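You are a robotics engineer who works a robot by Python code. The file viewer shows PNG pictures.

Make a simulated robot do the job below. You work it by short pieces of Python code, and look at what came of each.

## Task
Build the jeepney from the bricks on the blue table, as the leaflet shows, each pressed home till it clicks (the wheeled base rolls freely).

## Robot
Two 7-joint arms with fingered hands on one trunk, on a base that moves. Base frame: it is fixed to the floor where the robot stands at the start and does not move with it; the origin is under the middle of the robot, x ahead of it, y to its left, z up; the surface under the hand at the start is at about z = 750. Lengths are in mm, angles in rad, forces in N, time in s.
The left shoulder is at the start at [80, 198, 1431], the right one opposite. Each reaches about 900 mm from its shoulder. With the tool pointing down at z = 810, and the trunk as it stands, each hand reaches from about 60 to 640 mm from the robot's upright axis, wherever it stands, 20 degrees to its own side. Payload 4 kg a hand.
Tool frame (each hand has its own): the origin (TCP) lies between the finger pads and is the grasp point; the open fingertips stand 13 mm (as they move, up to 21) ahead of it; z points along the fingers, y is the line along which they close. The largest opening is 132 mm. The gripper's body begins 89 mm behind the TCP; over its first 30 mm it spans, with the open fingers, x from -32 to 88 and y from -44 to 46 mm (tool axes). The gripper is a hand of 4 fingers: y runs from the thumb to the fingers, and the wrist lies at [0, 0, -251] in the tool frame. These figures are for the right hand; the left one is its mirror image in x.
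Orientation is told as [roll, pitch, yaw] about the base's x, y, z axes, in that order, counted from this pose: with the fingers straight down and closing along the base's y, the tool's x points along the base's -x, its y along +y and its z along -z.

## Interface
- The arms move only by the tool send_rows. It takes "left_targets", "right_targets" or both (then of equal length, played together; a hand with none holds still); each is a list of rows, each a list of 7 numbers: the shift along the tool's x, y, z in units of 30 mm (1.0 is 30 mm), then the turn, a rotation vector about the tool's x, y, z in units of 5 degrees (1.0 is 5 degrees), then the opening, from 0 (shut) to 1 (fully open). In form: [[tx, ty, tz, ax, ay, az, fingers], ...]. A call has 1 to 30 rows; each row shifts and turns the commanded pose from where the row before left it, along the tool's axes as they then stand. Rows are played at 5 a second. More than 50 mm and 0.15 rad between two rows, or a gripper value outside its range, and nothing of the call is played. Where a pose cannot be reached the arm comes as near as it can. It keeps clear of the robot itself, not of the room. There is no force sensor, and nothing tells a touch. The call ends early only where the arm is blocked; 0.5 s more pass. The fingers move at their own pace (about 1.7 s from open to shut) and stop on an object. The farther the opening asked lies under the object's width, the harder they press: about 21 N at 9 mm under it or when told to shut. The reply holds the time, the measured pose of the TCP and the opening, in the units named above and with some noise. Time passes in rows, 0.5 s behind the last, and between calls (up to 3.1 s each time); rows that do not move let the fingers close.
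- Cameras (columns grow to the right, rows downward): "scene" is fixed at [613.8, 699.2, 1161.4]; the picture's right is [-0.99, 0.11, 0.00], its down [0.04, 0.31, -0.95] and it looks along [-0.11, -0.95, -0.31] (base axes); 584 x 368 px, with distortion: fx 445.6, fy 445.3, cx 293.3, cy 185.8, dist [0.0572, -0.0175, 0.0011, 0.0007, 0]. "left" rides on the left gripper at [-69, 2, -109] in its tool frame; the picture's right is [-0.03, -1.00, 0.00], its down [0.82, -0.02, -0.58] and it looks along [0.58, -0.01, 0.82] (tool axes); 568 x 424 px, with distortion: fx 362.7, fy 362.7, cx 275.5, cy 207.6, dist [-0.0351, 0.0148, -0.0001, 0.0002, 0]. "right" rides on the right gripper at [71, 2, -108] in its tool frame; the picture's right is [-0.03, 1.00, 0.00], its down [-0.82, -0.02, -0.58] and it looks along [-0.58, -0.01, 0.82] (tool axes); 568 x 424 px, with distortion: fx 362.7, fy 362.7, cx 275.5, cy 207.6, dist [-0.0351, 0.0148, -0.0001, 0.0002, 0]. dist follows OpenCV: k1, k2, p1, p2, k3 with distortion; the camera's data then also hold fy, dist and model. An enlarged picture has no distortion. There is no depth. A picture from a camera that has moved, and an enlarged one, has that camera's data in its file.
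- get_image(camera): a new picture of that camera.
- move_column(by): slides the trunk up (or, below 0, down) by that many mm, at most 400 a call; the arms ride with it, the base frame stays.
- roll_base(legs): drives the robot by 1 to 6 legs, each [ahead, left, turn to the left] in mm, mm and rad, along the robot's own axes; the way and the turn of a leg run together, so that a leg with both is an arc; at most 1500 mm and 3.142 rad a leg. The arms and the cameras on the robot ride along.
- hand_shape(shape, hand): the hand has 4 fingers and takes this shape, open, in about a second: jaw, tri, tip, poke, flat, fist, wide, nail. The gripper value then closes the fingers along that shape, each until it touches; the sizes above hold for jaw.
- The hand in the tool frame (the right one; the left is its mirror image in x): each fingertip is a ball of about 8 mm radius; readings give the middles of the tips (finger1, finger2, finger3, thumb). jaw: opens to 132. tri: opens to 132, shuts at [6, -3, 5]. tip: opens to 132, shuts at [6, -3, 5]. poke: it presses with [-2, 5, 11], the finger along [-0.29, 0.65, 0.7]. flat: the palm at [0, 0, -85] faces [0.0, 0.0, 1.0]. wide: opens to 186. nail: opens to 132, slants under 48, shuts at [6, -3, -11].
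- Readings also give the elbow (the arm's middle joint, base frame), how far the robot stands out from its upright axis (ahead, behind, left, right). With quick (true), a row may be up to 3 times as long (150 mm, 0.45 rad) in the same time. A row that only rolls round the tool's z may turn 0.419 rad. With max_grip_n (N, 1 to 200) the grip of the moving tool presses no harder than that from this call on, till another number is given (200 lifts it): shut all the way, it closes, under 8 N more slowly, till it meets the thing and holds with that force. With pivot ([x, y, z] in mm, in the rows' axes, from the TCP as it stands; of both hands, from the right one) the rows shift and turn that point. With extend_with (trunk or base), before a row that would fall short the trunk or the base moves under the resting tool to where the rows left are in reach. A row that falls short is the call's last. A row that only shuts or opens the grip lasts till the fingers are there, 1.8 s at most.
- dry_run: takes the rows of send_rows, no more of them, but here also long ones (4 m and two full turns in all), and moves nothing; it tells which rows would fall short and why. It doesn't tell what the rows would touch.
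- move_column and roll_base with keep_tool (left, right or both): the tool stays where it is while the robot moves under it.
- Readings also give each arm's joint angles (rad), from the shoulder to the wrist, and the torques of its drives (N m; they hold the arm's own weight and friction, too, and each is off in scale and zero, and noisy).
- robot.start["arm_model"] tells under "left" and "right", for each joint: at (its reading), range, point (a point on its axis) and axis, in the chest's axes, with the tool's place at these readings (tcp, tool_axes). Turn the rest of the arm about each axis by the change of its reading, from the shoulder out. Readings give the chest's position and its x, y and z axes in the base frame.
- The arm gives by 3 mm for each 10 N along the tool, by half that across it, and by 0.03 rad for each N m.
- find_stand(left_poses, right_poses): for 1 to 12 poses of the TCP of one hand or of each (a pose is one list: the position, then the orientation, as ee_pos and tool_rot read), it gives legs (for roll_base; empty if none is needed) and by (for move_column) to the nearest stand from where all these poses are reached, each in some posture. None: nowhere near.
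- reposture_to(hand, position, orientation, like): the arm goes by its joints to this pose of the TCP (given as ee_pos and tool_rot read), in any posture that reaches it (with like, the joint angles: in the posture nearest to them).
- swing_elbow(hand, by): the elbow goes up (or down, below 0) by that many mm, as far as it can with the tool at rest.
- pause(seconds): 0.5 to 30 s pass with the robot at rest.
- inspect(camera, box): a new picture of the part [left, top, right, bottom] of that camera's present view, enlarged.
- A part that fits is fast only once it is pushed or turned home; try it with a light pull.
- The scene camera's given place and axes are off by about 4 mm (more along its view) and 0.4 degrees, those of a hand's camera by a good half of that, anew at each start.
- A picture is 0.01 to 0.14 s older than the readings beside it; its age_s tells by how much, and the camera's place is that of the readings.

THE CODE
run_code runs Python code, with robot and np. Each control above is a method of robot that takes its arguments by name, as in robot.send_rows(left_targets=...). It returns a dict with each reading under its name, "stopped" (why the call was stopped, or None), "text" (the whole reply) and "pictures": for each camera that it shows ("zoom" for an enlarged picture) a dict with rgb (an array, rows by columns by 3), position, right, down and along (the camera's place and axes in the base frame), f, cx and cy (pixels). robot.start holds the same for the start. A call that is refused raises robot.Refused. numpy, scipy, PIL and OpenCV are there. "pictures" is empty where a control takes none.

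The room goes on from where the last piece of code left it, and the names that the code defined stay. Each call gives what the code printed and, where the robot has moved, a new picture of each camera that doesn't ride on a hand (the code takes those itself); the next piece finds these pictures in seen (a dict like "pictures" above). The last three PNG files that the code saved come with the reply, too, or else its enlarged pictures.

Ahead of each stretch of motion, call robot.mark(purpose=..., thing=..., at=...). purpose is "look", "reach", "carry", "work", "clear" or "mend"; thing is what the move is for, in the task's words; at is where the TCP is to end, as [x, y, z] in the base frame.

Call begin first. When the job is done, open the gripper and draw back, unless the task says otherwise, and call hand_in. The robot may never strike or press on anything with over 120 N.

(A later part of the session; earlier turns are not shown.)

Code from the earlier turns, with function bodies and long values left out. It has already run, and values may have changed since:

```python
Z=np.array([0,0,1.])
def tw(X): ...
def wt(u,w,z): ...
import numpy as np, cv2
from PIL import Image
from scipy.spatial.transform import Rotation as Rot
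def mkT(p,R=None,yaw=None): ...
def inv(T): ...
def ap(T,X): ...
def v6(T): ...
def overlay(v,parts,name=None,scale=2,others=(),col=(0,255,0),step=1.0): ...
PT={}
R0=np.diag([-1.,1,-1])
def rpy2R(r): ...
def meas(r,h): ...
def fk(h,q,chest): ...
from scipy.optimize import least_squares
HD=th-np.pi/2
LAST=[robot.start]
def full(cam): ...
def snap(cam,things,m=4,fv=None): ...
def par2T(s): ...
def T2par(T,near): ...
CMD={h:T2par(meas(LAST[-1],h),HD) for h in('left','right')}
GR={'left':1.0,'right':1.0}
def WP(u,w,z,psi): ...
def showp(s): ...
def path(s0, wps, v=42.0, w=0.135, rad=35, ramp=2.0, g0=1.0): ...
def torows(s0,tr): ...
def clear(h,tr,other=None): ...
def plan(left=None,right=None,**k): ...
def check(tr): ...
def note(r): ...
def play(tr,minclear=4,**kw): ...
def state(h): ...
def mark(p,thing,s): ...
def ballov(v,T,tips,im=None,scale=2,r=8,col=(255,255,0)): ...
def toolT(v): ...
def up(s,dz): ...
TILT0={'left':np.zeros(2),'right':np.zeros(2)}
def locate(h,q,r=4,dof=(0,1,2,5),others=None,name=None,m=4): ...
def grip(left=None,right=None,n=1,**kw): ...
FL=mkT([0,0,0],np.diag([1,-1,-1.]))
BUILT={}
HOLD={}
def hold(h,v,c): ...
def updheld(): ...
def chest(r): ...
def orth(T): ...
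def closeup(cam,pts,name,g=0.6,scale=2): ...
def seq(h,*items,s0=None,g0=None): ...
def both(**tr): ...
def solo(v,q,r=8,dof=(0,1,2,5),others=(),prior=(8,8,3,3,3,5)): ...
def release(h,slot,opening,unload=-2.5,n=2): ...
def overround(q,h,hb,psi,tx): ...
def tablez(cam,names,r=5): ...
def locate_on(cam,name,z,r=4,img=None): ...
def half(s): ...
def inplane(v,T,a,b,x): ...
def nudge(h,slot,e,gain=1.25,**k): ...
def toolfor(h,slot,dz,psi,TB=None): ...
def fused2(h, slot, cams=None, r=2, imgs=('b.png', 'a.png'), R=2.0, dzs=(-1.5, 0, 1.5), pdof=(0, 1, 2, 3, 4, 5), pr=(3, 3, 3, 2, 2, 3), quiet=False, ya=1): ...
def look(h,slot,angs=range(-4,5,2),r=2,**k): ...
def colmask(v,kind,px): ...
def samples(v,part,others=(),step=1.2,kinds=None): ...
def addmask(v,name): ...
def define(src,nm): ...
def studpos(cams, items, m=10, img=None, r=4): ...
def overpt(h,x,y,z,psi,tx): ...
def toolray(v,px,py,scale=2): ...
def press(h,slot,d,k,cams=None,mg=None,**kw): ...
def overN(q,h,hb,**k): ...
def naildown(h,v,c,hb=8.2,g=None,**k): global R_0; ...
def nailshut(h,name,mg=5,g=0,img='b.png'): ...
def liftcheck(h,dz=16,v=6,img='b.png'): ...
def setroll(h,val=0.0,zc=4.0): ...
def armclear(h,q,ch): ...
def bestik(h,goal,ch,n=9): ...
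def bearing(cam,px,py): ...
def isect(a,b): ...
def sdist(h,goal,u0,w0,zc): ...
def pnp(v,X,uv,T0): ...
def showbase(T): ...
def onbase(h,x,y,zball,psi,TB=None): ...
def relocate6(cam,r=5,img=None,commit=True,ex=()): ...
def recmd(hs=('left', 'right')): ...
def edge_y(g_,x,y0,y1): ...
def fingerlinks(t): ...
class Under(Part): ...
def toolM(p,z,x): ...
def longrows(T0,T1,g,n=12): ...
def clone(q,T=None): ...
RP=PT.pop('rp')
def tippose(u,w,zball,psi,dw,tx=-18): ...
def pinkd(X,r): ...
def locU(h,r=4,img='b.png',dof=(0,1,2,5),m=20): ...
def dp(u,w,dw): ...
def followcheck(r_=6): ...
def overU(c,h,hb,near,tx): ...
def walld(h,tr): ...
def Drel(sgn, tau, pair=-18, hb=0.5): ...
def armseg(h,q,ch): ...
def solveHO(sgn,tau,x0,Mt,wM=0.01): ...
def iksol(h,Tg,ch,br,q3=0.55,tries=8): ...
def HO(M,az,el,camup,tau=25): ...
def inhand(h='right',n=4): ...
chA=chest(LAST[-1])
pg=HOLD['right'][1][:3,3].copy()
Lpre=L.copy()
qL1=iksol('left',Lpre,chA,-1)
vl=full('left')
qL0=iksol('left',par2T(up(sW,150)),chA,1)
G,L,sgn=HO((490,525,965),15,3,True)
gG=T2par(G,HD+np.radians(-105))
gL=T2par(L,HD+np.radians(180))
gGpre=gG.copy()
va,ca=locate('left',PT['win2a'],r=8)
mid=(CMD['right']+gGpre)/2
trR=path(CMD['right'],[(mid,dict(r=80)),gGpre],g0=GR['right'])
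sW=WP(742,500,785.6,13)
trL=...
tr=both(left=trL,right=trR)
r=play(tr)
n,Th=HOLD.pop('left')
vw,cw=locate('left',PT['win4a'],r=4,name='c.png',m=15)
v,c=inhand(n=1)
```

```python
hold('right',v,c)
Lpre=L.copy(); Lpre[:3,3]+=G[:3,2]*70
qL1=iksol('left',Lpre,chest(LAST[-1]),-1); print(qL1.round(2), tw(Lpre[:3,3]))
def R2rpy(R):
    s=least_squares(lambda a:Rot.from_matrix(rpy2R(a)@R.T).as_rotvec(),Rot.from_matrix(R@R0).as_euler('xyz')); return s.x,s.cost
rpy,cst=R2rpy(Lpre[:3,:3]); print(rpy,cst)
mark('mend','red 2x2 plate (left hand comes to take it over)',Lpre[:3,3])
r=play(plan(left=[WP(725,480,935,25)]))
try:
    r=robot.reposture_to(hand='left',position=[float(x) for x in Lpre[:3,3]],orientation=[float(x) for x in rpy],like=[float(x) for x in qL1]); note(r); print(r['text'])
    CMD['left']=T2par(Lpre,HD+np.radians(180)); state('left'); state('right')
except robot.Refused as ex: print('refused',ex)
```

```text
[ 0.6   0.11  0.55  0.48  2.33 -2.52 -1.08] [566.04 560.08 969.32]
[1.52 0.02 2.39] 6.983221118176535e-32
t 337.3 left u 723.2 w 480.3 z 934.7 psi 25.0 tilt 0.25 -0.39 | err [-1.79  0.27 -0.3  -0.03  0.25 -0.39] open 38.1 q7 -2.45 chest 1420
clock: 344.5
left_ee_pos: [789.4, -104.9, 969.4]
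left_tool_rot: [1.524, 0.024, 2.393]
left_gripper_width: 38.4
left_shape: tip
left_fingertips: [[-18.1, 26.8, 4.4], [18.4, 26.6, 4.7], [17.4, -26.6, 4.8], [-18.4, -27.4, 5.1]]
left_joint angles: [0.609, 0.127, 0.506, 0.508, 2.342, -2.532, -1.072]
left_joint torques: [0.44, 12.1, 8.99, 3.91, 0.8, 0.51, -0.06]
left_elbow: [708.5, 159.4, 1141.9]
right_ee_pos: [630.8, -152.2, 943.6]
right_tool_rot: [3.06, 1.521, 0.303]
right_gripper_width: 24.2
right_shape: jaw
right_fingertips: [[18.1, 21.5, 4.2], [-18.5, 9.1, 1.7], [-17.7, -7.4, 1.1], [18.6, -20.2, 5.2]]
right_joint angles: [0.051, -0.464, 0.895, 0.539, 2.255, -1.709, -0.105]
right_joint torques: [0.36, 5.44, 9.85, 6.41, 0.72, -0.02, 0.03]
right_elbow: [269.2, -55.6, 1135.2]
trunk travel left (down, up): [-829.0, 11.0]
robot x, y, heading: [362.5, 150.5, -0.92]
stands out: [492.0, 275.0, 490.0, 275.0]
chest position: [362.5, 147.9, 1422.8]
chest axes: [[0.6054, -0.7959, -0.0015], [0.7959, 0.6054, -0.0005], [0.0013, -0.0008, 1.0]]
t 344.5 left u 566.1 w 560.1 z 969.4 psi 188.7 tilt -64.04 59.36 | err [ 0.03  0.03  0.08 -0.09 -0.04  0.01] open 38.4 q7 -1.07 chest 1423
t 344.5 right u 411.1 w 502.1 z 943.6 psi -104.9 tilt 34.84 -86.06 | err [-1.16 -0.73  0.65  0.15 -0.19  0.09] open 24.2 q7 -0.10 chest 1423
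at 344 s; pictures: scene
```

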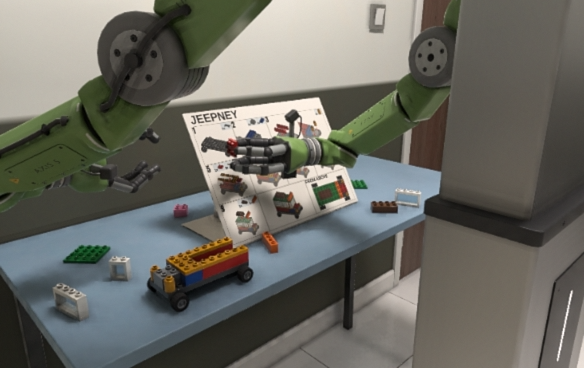

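```python
vs=full('scene'); vl=full('left'); print(vs.proj(np.array([vl.T[:3,3],meas(LAST[-1],'left')[:3,3]])))
Image.fromarray(vl.rgb).resize((1136,848),Image.LANCZOS).save('c.png')
vr=full('right'); Image.fromarray(vr.rgb).resize((1136,848),Image.LANCZOS).save('b.png')
closeup('scene',[wt(400,500,1000),wt(700,560,900)],'a.png')
gL=T2par(L,CMD['left'][3])
tr=plan(left=[gL],right=[gG]); print(robot.dry_run(**{h+'_targets':torows(CMD[h],tr[h][:30]) for h in tr})['text'])
```

```text
[[111.88 168.62]
 [147.45 151.98]]
every row is in reach
left fingertips at the last pose, as now bent (base frame): [[707.0, -123.0, 992.0], [733.0, -148.0, 993.0], [736.0, -147.0, 939.0], [709.0, -122.0, 938.0]]
right fingertips at the last pose, as now bent (base frame): [[709.0, -145.0, 966.0], [703.0, -134.0, 930.0], [697.0, -119.0, 930.0], [694.0, -106.0, 967.0]]
at 344 s; pictures: scene, c.png, b.png, a.png
```

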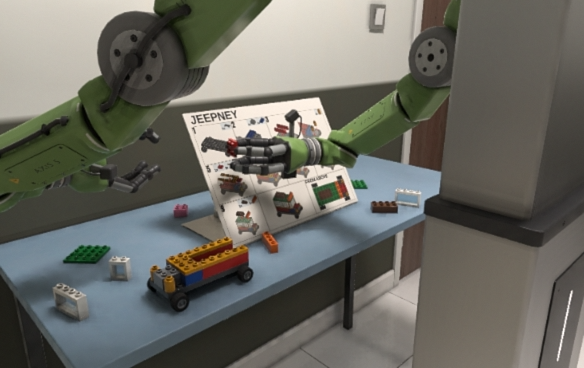

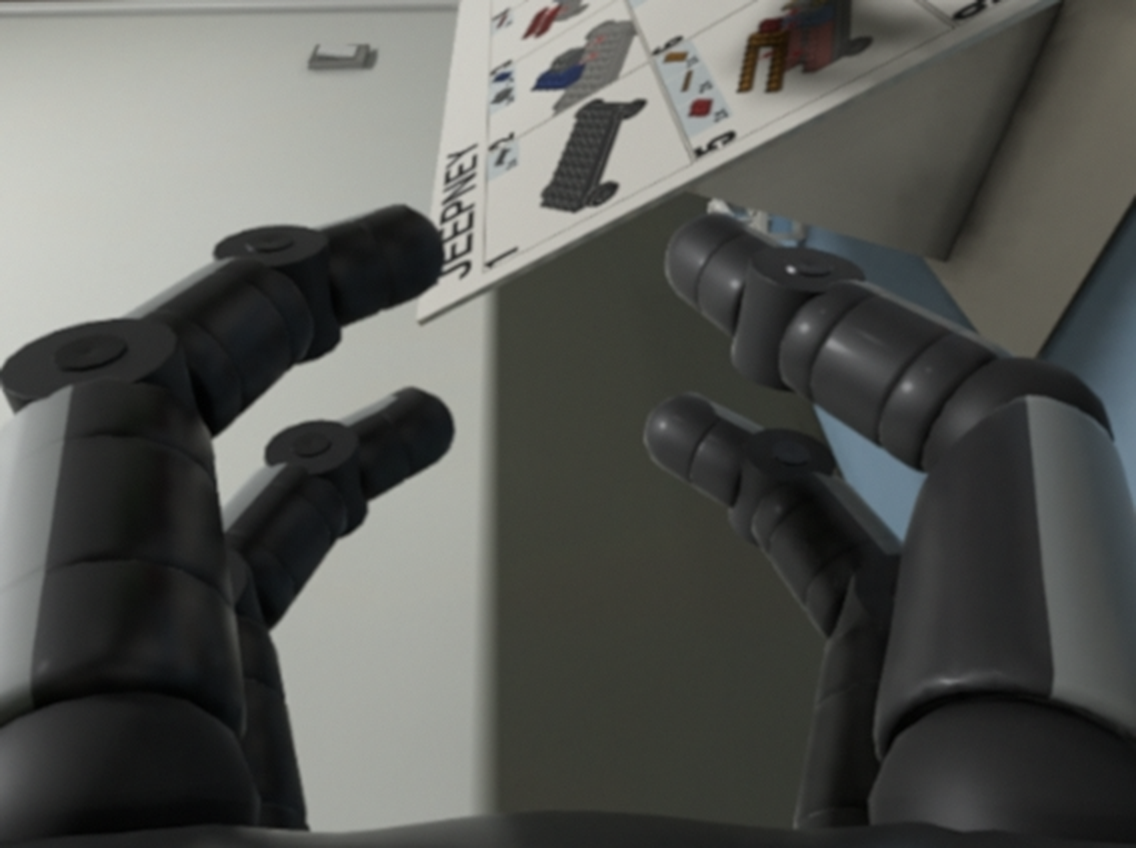

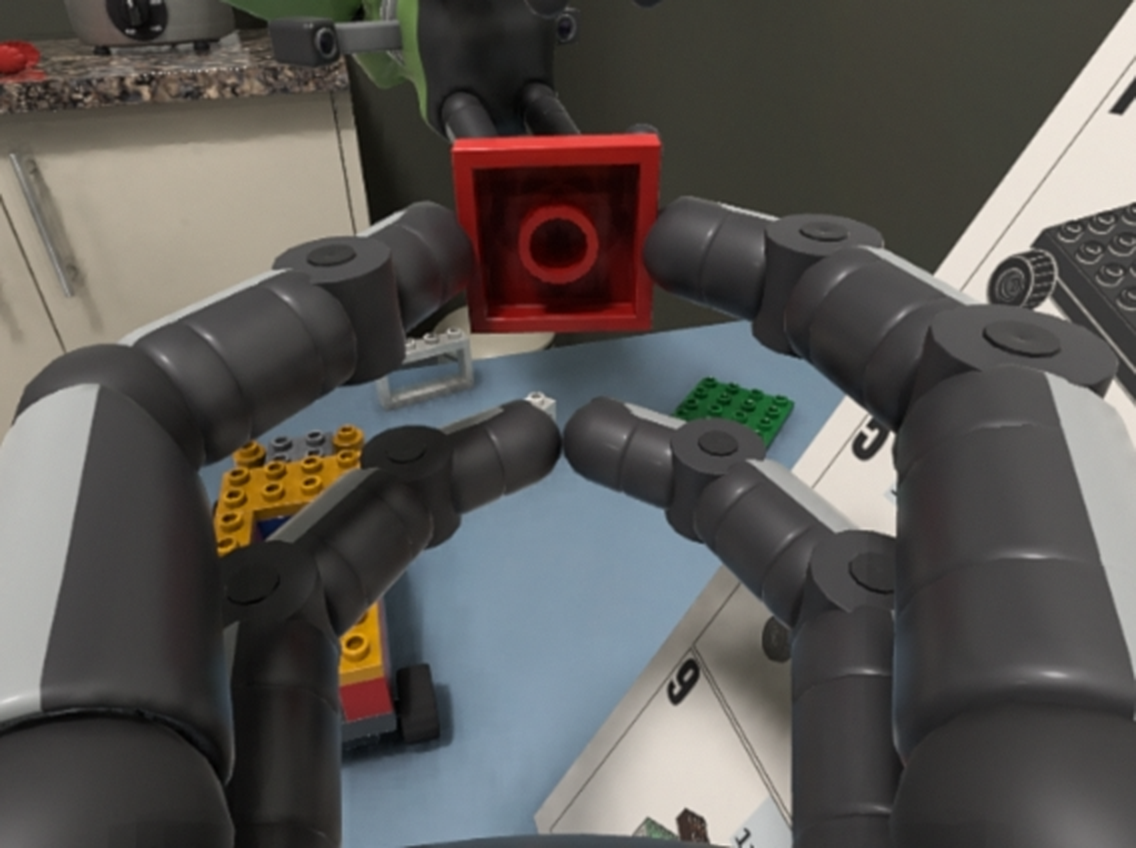

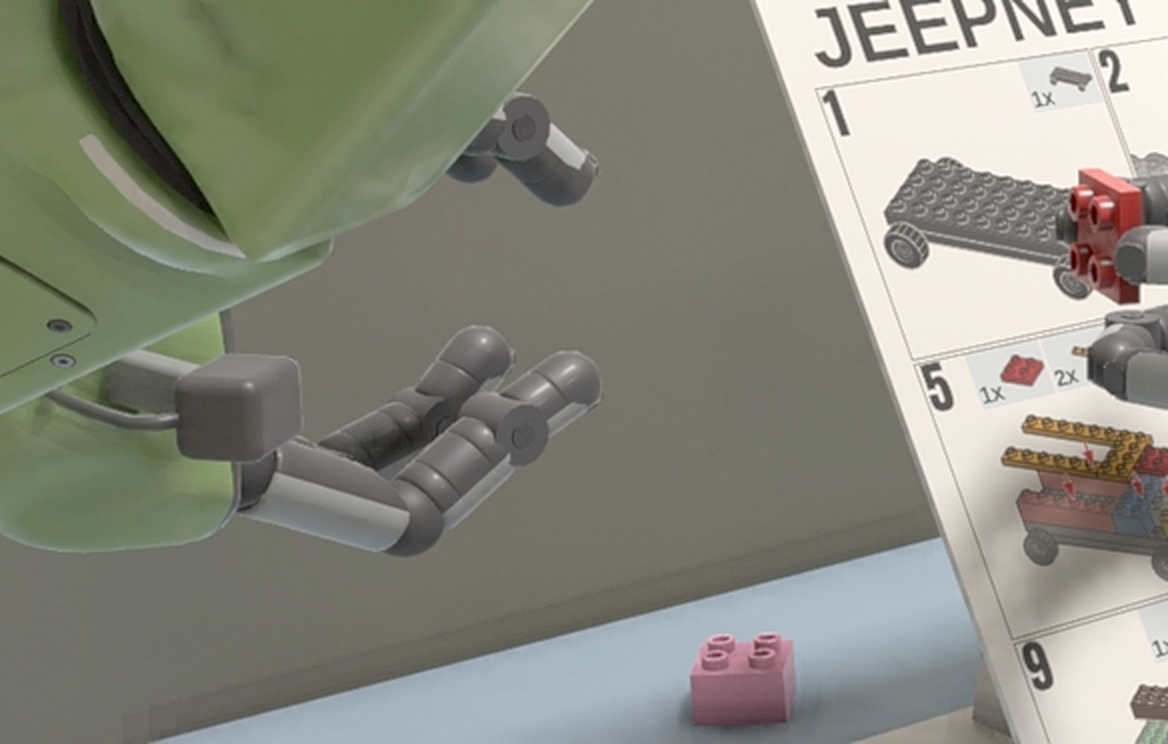

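```python
print(RP.name,RP.nx,RP.ny,getattr(RP,'h',None))
gL1=gL.copy(); gL1[:3]+=G[:3,2]*24
tr=plan(left=[(gL1,dict(v=14))],right=[(gG,dict(v=20))])
r=play(tr,minclear=-5); print(clear('left',tr['left'],tr['right']))
v,c=inhand(n=1); hold('right',v,c)
U2N=mkT([0,0,6.4],Rot.from_rotvec([np.pi,0,0]).as_matrix())
RP.T=c.T@U2N
def fitrp(cam,T0,r=4,dof=range(6),prior=(8,8,8,3,3,3),m=20):
    q=clone(RP,T0); PT['rp']=q; fv=full(cam); v=snap(cam,[q],m=m,fv=fv); addmask(v,'rp'); c,s=solo(v,q,r=r,dof=dof,prior=prior); PT.pop('rp')
    print(cam,'inl',s['inl'],s['n'],'moved',v6(inv(T0)@c.T)); return v,c
vl,cl=fitrp('left',RP.T)
print('in left tool',v6(inv(toolT(vl))@cl.T@FL))
Image.fromarray(ballov(vl,toolT(vl),LAST[-1]['left_fingertips'],overlay(vl,[cl]))).save('c.png')
closeup('scene',[wt(450,500,1010),wt(560,560,910)],'a.png')
vr=full('right'); Image.fromarray(vr.rgb).resize((1136,848),Image.LANCZOS).save('b.png')
```

```text
rp 2 2 None
t 346.0 left u 520.8 w 548.8 z 966.3 psi 188.6 tilt -63.88 59.45 | err [-0.84  0.62 -0.62 -0.2   0.11  0.1 ] open 38.4 q7 -1.11 chest 1423
t 346.0 right u 480.9 w 523.1 z 948.0 psi -104.7 tilt 35.01 -85.99 | err [ 1.18  2.21  1.38  0.27 -0.02  0.16] open 24.2 q7 -0.23 chest 1423
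(np.float64(81.5), np.float64(18.9))
t 346.0 in tool [ 18.02   1.26  11.63   2.     1.13 179.67] sd [0. 0. 0. 0. 0. 0.]
left inl 0.83 407 moved [ 2.72 -1.52 -1.32 -0.61  1.51  0.19]
in left tool [-31.48   2.92  35.24  19.21 -20.28 -88.06]
at 346 s; pictures: scene, c.png, a.png, b.png
```

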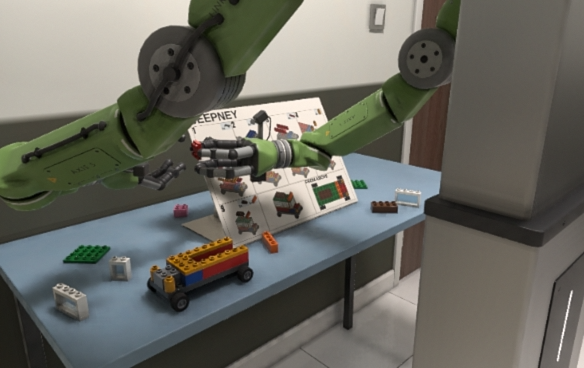

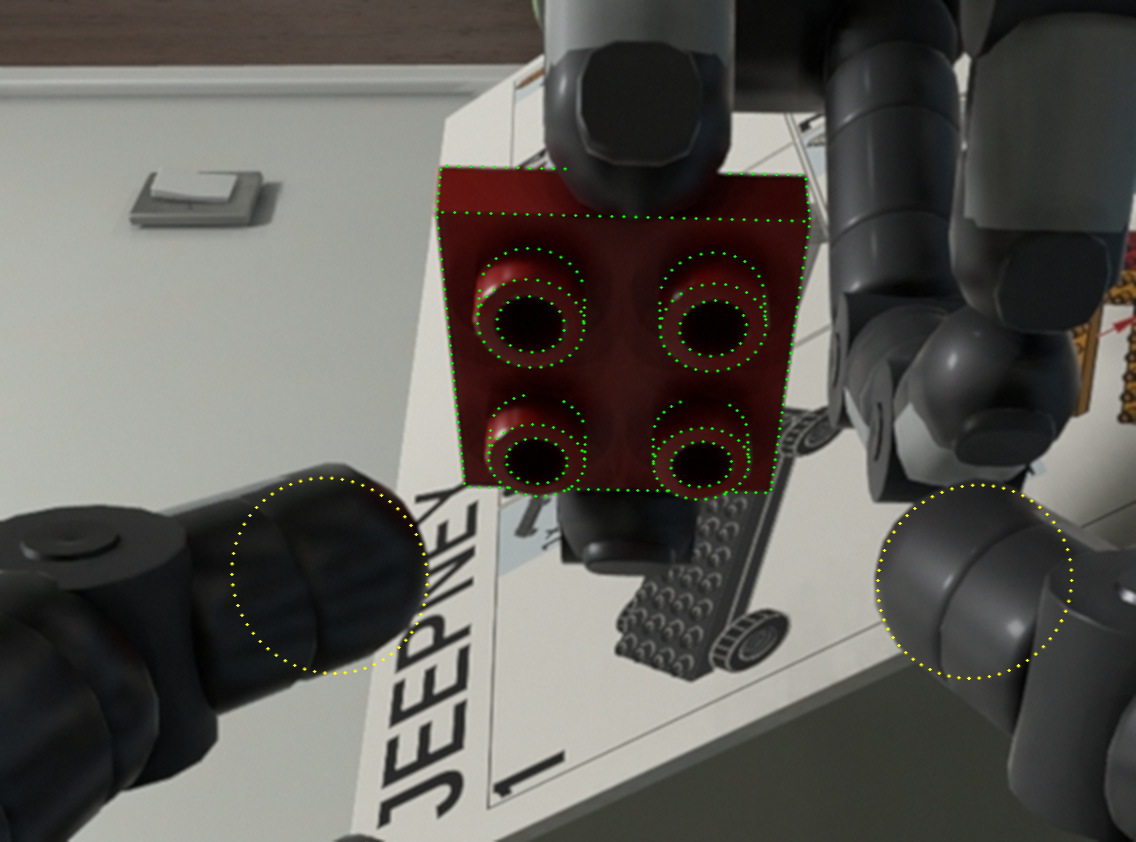

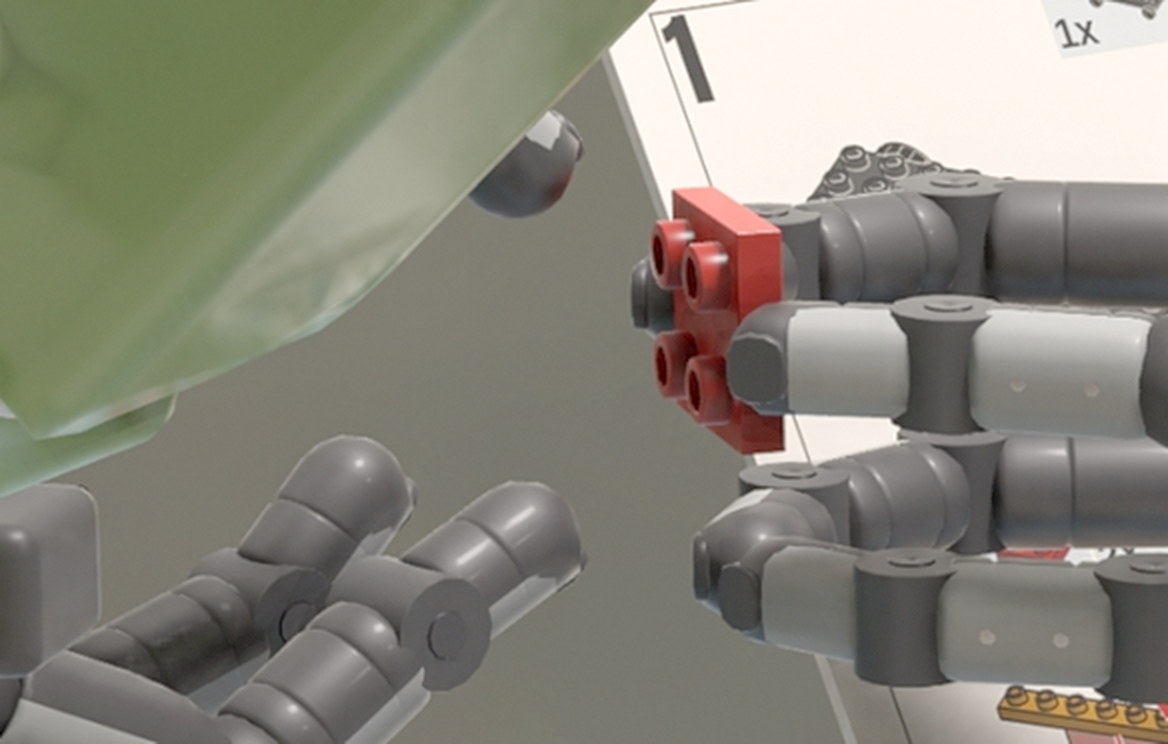

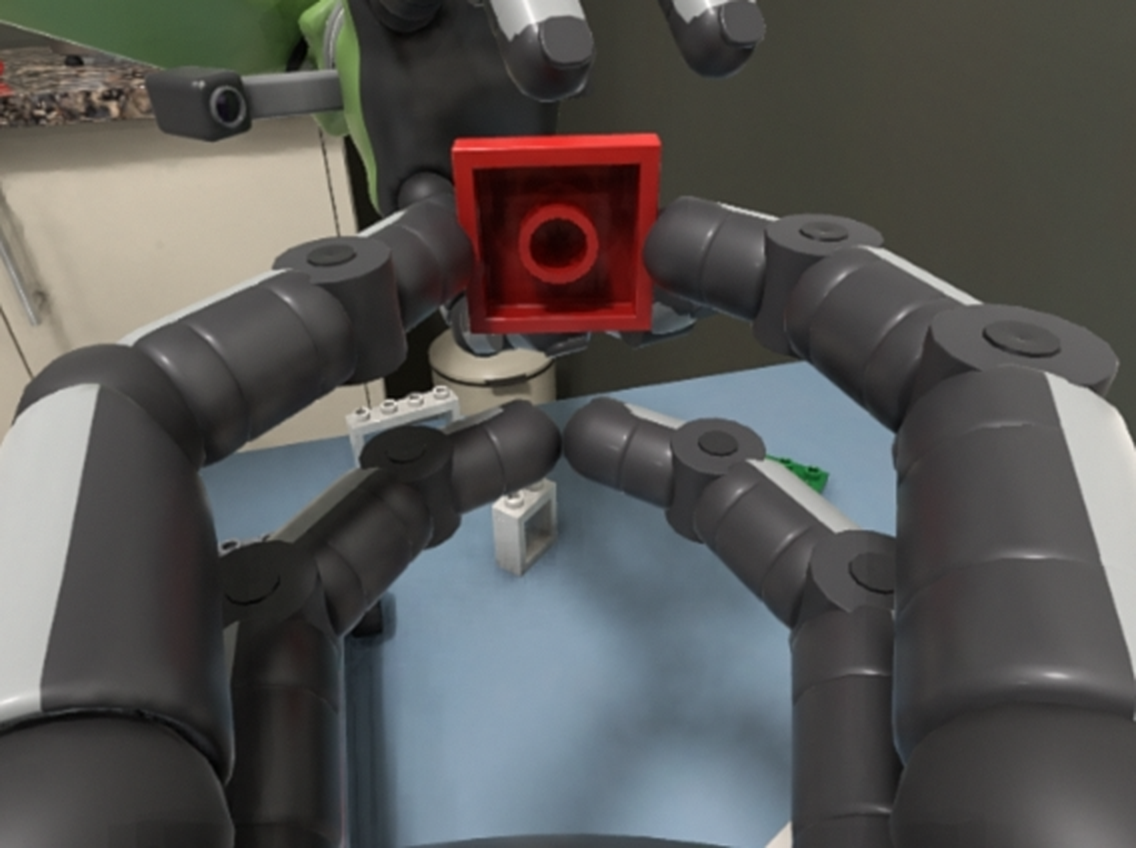

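```python
def recv_goal(c,v,gap,tau=25,offx=1.0,offy=0.0):
    Tt=toolT(v); k=min(range(4),key=lambda k:np.linalg.norm(((c.T@mkT([0,0,0],yaw=k*np.pi/2))@FL)[:3,1]-Tt[:3,1]))
    Pf=c.T@mkT([0,0,0],yaw=k*np.pi/2)@FL      # z from the bottom away from the studs
    R=Rot.from_rotvec([0,np.radians(tau),0]).as_matrix(); tips=np.array(LAST[-1]['left_fingertips']); mid=(tips[0]+tips[3])/2
    return Pf@mkT(np.array([offx,offy,-6.4-gap])-R@mid,R),Pf
def aimT(v,Tg):
    h=v.cam; return T2par(orth(par2T(CMD[h])@inv(toolT(v))@Tg),CMD[h][3])
def balls(v,Pf): return ap(inv(Pf)@toolT(v),np.array(LAST[-1]['left_fingertips'])[[0,3]])
Tg,Pf=recv_goal(cl,vl,7); print(v6(inv(toolT(vl))@Tg)); print(balls(vl,Pf)); print('up is',Pf[:3,1]@Z)
g=aimT(vl,Tg)
r=play(plan(left=[(g,dict(v=6,g=37/132))],w=0.05),minclear=-15)
vl,cl=fitrp('left',cl.T,r=2); Tg,Pf=recv_goal(cl,vl,0); print(v6(inv(toolT(vl))@Tg)); print(balls(vl,Pf))
Image.fromarray(ballov(vl,toolT(vl),LAST[-1]['left_fingertips'],overlay(vl,[cl]))).save('c.png')
closeup('scene',[wt(460,500,1000),wt(530,560,920)],'a.png')
```

```text
[-6.6   3.1  18.85 -0.74 -0.2   0.2 ]
[[ -0.82  24.23 -33.35]
 [ -1.26 -29.97 -33.15]]
up is 0.999065034611523
t 347.7 left u 501.9 w 545.4 z 967.9 psi 188.7 tilt -64.32 59.90 | err [ 0.11  0.49 -1.07  0.36 -0.01 -0.2 ] open 38.4 q7 -1.13 chest 1423
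left inl 0.83 395 moved [ 0.15  0.15  0.09  0.05  0.14 -0.01]
[-3.56  0.73  6.83 -0.1  -0.26  0.29]
[[  1.48  26.45 -14.43]
 [  1.22 -27.75 -13.64]]
at 348 s; pictures: scene, c.png, a.png
```

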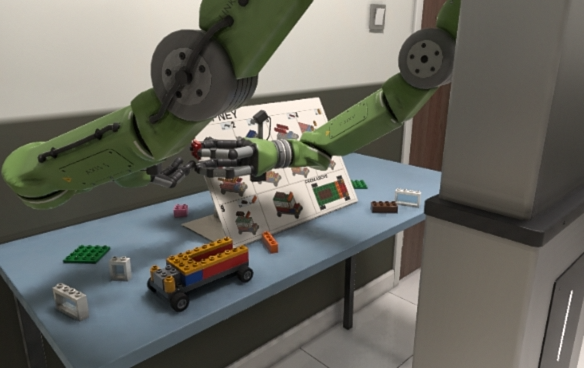

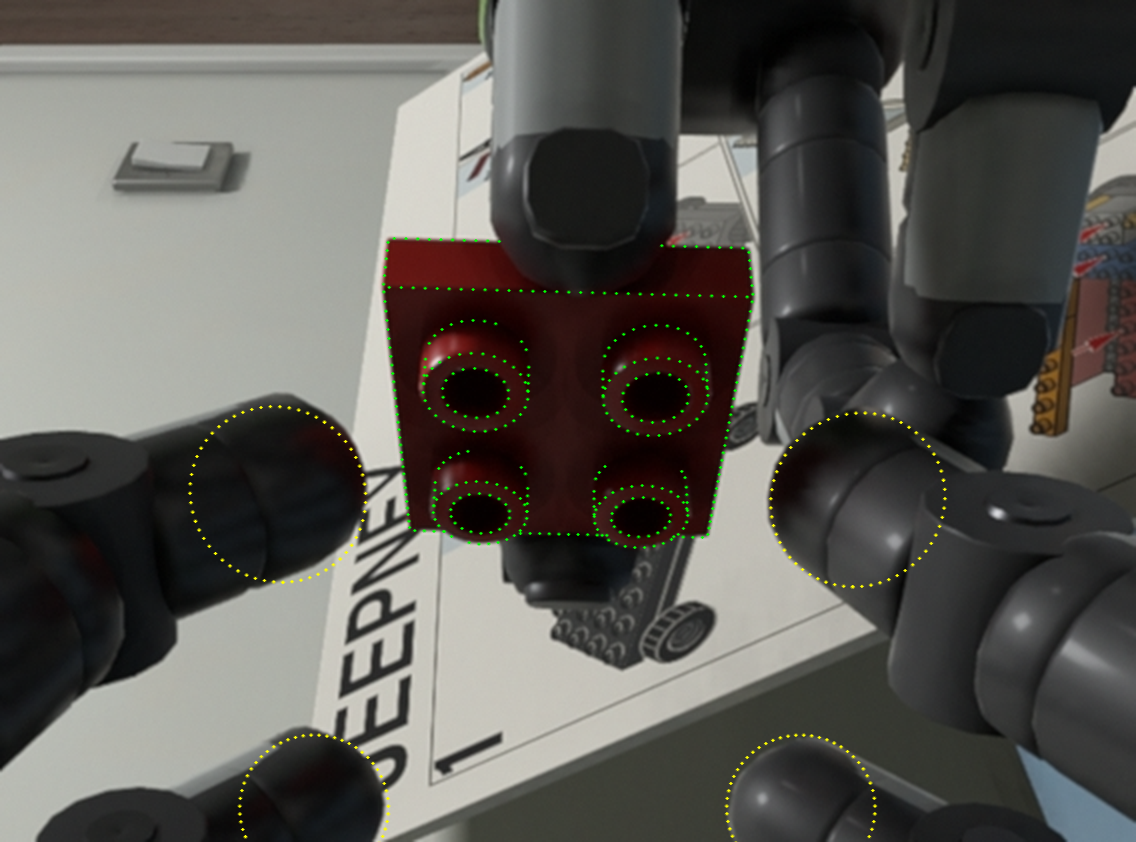

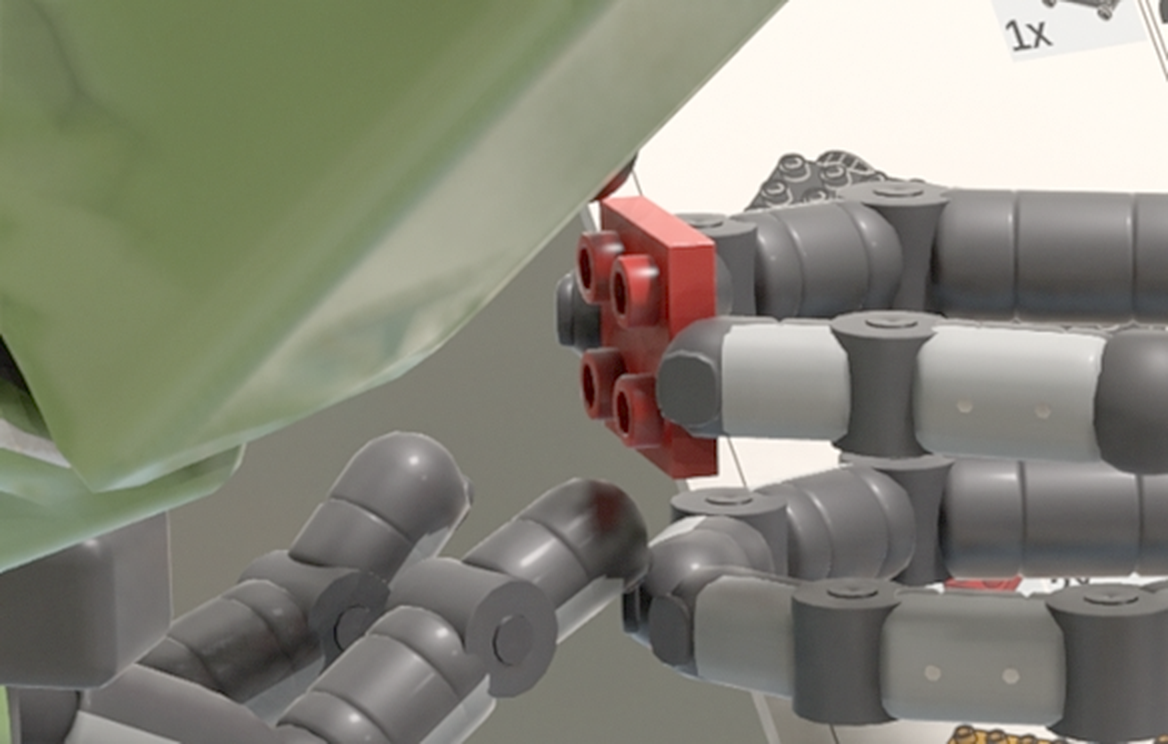

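```python
Tg,Pf=recv_goal(cl,vl,0.0,offy=0.3); g=aimT(vl,Tg); g[3:]=CMD['left'][3:]
gm=CMD['left']+(g-CMD['left'])*0.3
r=play(plan(left=[(gm,dict(v=2,g=34.6/132,r=0)),(g,dict(v=2.5))],w=0.05),minclear=-25); print(r['left_fingertips'],r['right_fingertips'])
vl,cl=fitrp('left',cl.T,r=2); Tg,Pf=recv_goal(cl,vl,0); print(v6(inv(toolT(vl))@Tg)); print(balls(vl,Pf))
Image.fromarray(ballov(vl,toolT(vl),LAST[-1]['left_fingertips'],overlay(vl,[cl]))).save('c.png')
closeup('scene',[wt(460,500,1000),wt(530,560,920)],'a.png')
v,c=inhand(n=1); v=snap('right',[c],m=25); Image.fromarray(overlay(v,[c])).save('b.png')
```

```text
t 349.0 left u 495.4 w 542.7 z 970.6 psi 188.7 tilt -64.24 59.82 | err [ 0.9   0.13  0.93  0.36  0.07 -0.28] open 33.3 q7 -1.13 chest 1423
[[-17.9, 24.6, 5.8], [18.5, 24.4, 6.4], [17.6, -25.2, 4.5], [-18.4, -24.3, 6.2]] [[17.9, 22.9, 5.5], [-18.9, 9.4, 2.1], [-18.1, -7.9, 2.7], [18.6, -20.2, 5.2]]
left inl 0.83 388 moved [-0.34  0.13 -0.37 -1.69 -0.08 -0.08]
[ 0.67 -1.37 -1.73 -0.16  1.54  0.32]
[[  1.04  25.9   -5.2 ]
 [  0.43 -22.99  -4.65]]
t 349.0 in tool [ 17.79   1.76  12.38  -1.69  -2.05 179.92] sd [0. 0. 0. 0. 0. 0.]
at 349 s; pictures: scene, c.png, a.png, b.png
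```

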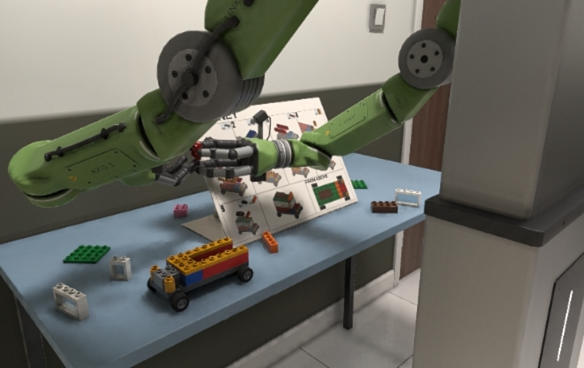

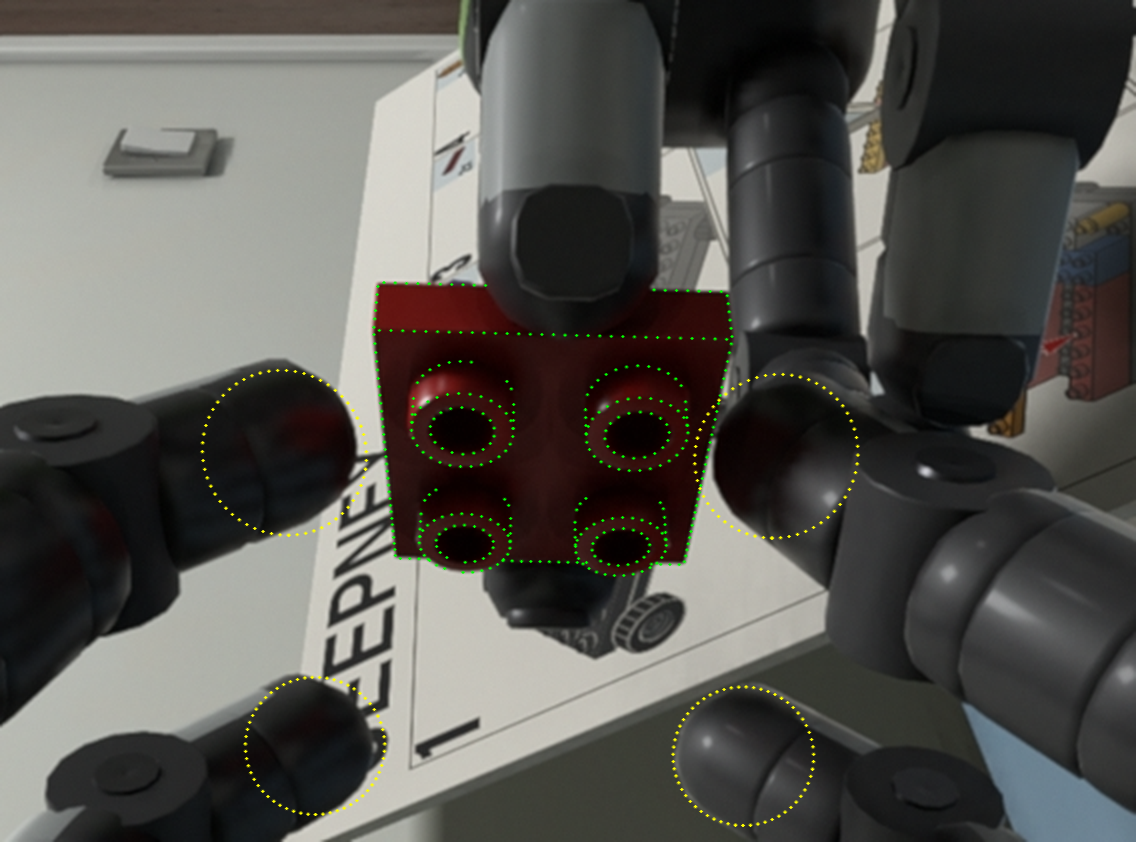

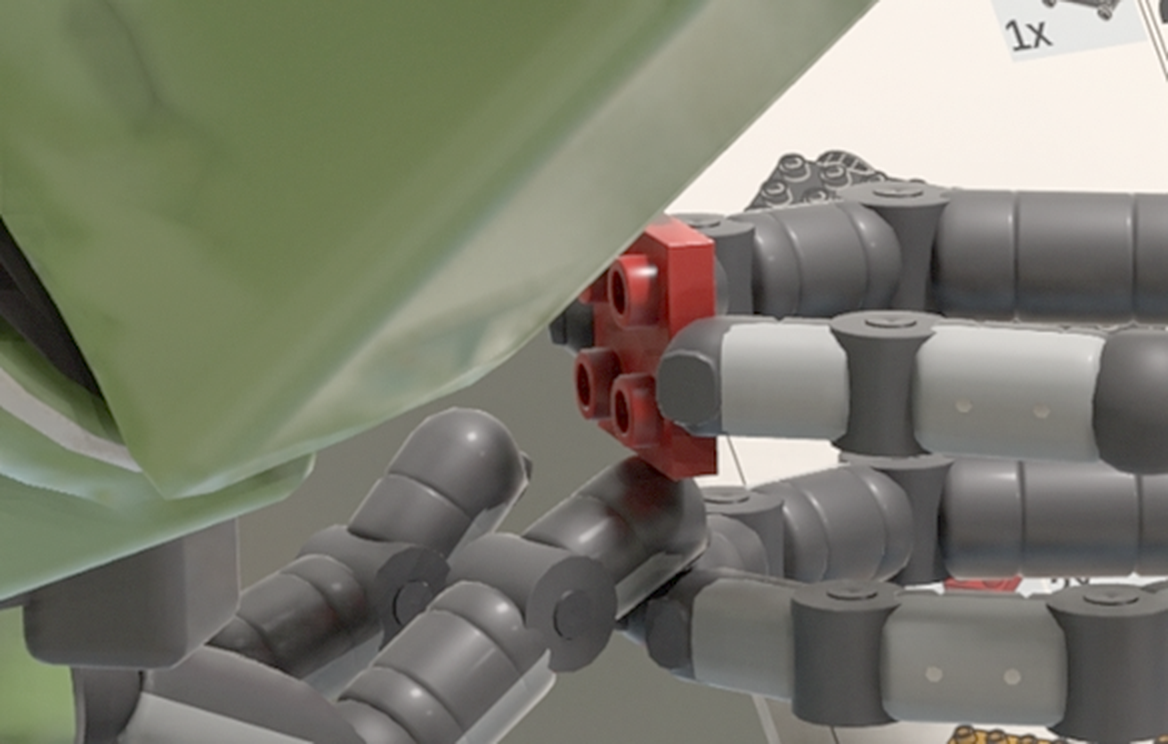

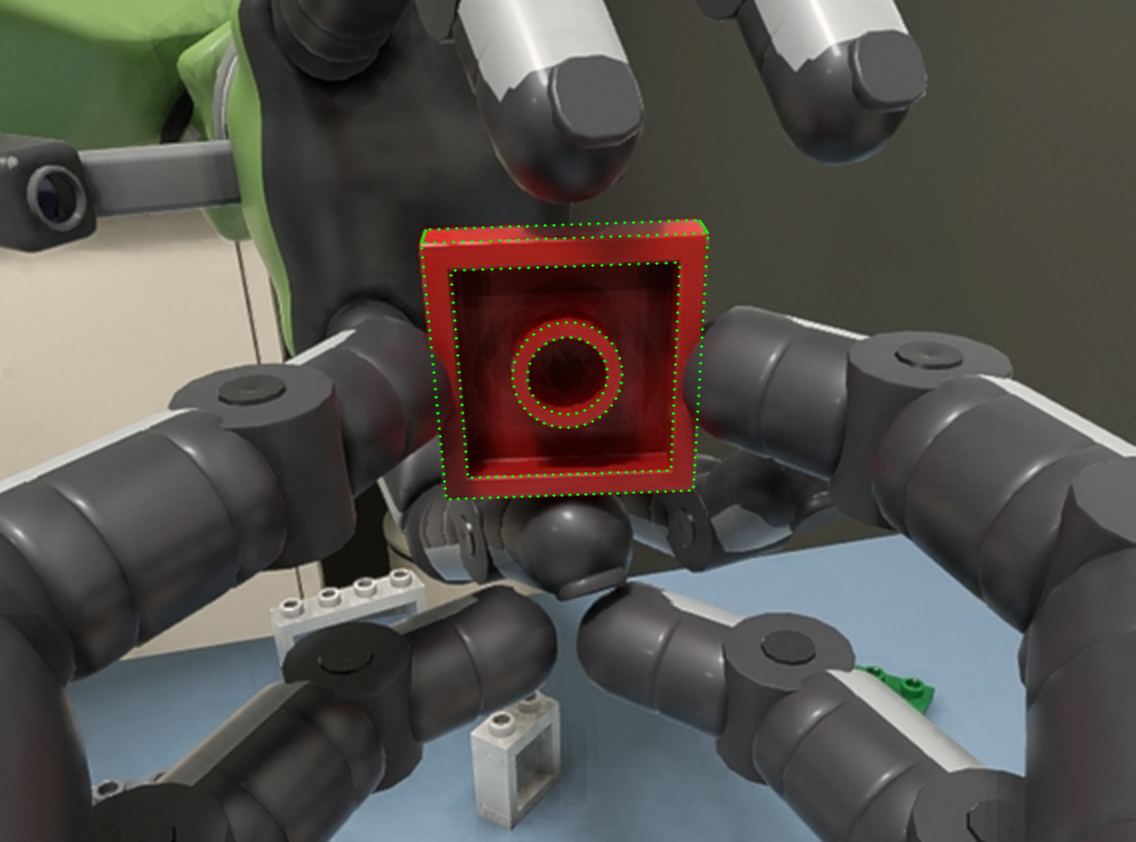

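```python
r=grip(left=21,n=3,max_grip_n=10); print(r['left_fingertips'],r['right_fingertips'])
vl,cl=fitrp('left',cl.T,r=2); Tg,Pf=recv_goal(cl,vl,0); print(v6(inv(toolT(vl))@Tg)); print(balls(vl,Pf))
Image.fromarray(ballov(vl,toolT(vl),LAST[-1]['left_fingertips'],overlay(vl,[cl]))).save('c.png')
closeup('scene',[wt(460,500,1000),wt(530,560,920)],'a.png')
v,c=inhand(n=1); v=snap('right',[c],m=25); Image.fromarray(overlay(v,[c])).save('b.png')
```

```text
t 350.5 left u 495.2 w 542.8 z 970.5 psi 188.9 tilt -64.58 59.79 | err [ 0.78  0.29  0.83  0.53 -0.27 -0.31] open 24.3 q7 -1.13 chest 1423
[[-18.8, 21.0, 5.5], [18.2, 9.6, 0.9], [18.3, -9.6, 1.3], [-17.9, -22.4, 4.7]] [[17.9, 22.9, 5.5], [-18.9, 9.4, 2.1], [-18.1, -7.9, 2.7], [18.6, -20.2, 5.2]]
left inl 0.79 366 moved [-0.32 -0.01  0.27 -0.19 -0.6   0.01]
[ 0.79  0.14 -1.28  0.41  1.71  0.54]
[[  0.29  21.79  -5.02]
 [  0.55 -21.62  -5.66]]
t 350.5 in tool [ 18.22   1.75  12.31  -0.05  -1.03 179.68] sd [0. 0. 0. 0. 0. 0.]
at 351 s; pictures: scene, c.png, a.png, b.png
```

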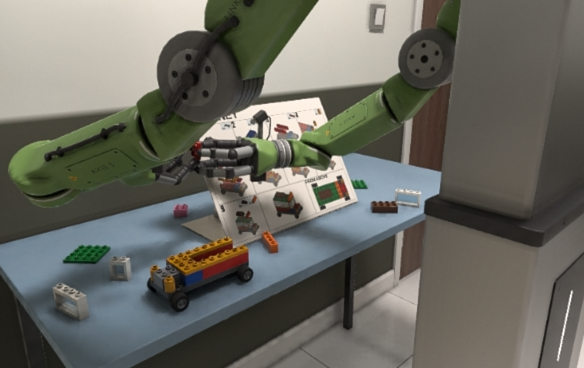

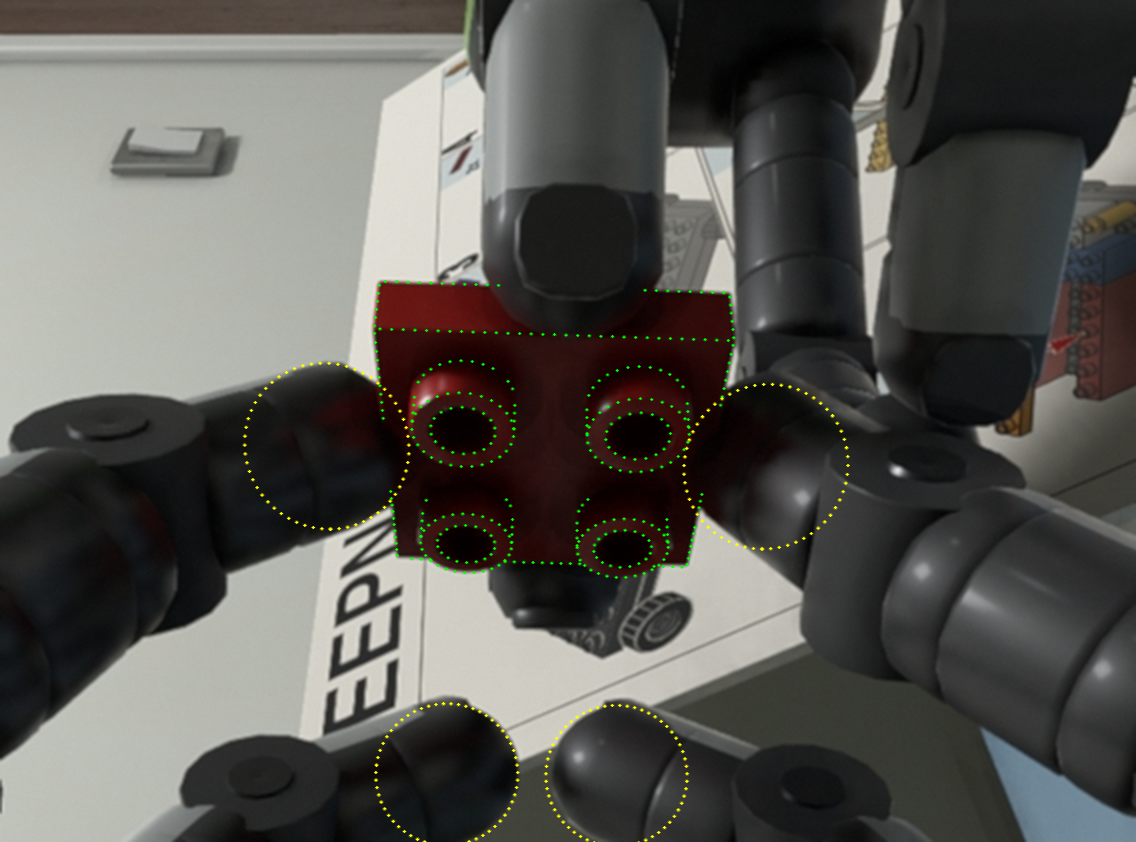

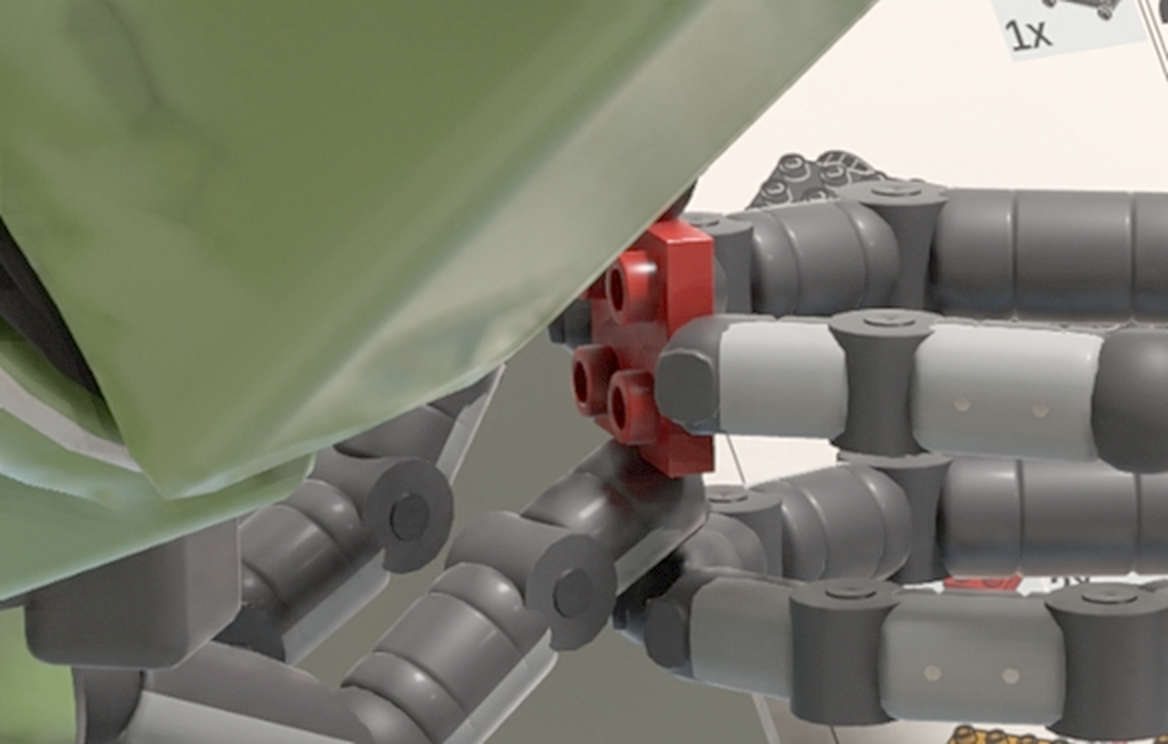

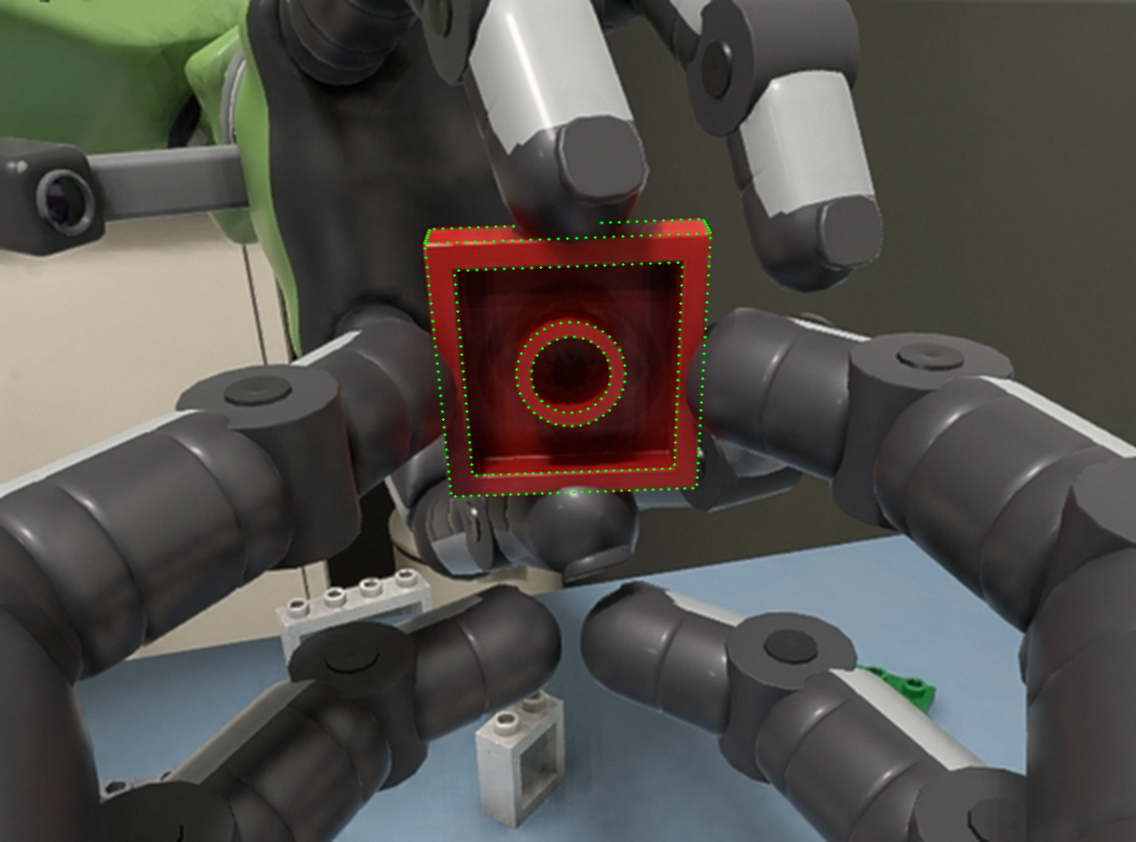

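```python
HOLD.pop('right'); PT.pop('rpu'); PT['rp']=RP; RP.T=cl.T.copy(); hold('left',vl,cl)
gb=CMD['right'].copy(); gb[:3]-=G[:3,2]*45
mark('clear','red 2x2 plate (right hand lets go)',gb)
r=play(both(right=seq('right',('grip',44,3),('move',[(gb,dict(v=14))]))),minclear=-30,max_grip_n=200); print(r['left_fingertips'],r['right_fingertips'])
updheld(); T0=PT['rp'].T.copy(); q=PT['rp']; vl=snap('left',[q],m=20); addmask(vl,'rp'); cl,s=solo(vl,q,r=2,dof=range(6),prior=(8,8,8,3,3,5)); print(s['inl'],v6(inv(T0)@cl.T)); hold('left',vl,cl)
Tg,Pf=recv_goal(cl,vl,0); print(balls(vl,Pf))
Image.fromarray(ballov(vl,toolT(vl),LAST[-1]['left_fingertips'],overlay(vl,[cl]))).save('c.png')
```

```text
t 353.7 right u 436.1 w 509.8 z 945.3 psi -104.9 tilt 34.69 -85.93 | err [-0.23  0.48  1.04  0.08 -0.34  0.22] open 44.0 q7 -0.14 chest 1423
[[-18.8, 21.0, 5.5], [18.2, 9.6, 0.9], [18.9, -9.9, 1.1], [-17.9, -22.4, 4.7]] [[18.0, 30.0, 5.9], [-17.9, 29.8, 4.7], [-18.2, -29.2, 4.4], [18.7, -30.4, 4.0]]
0.84 [-0.24  0.2   0.14  0.44  0.42 -0.  ]
[[  0.45  21.58  -4.73]
 [  0.7  -21.82  -5.69]]
at 354 s; pictures: scene, c.png
```

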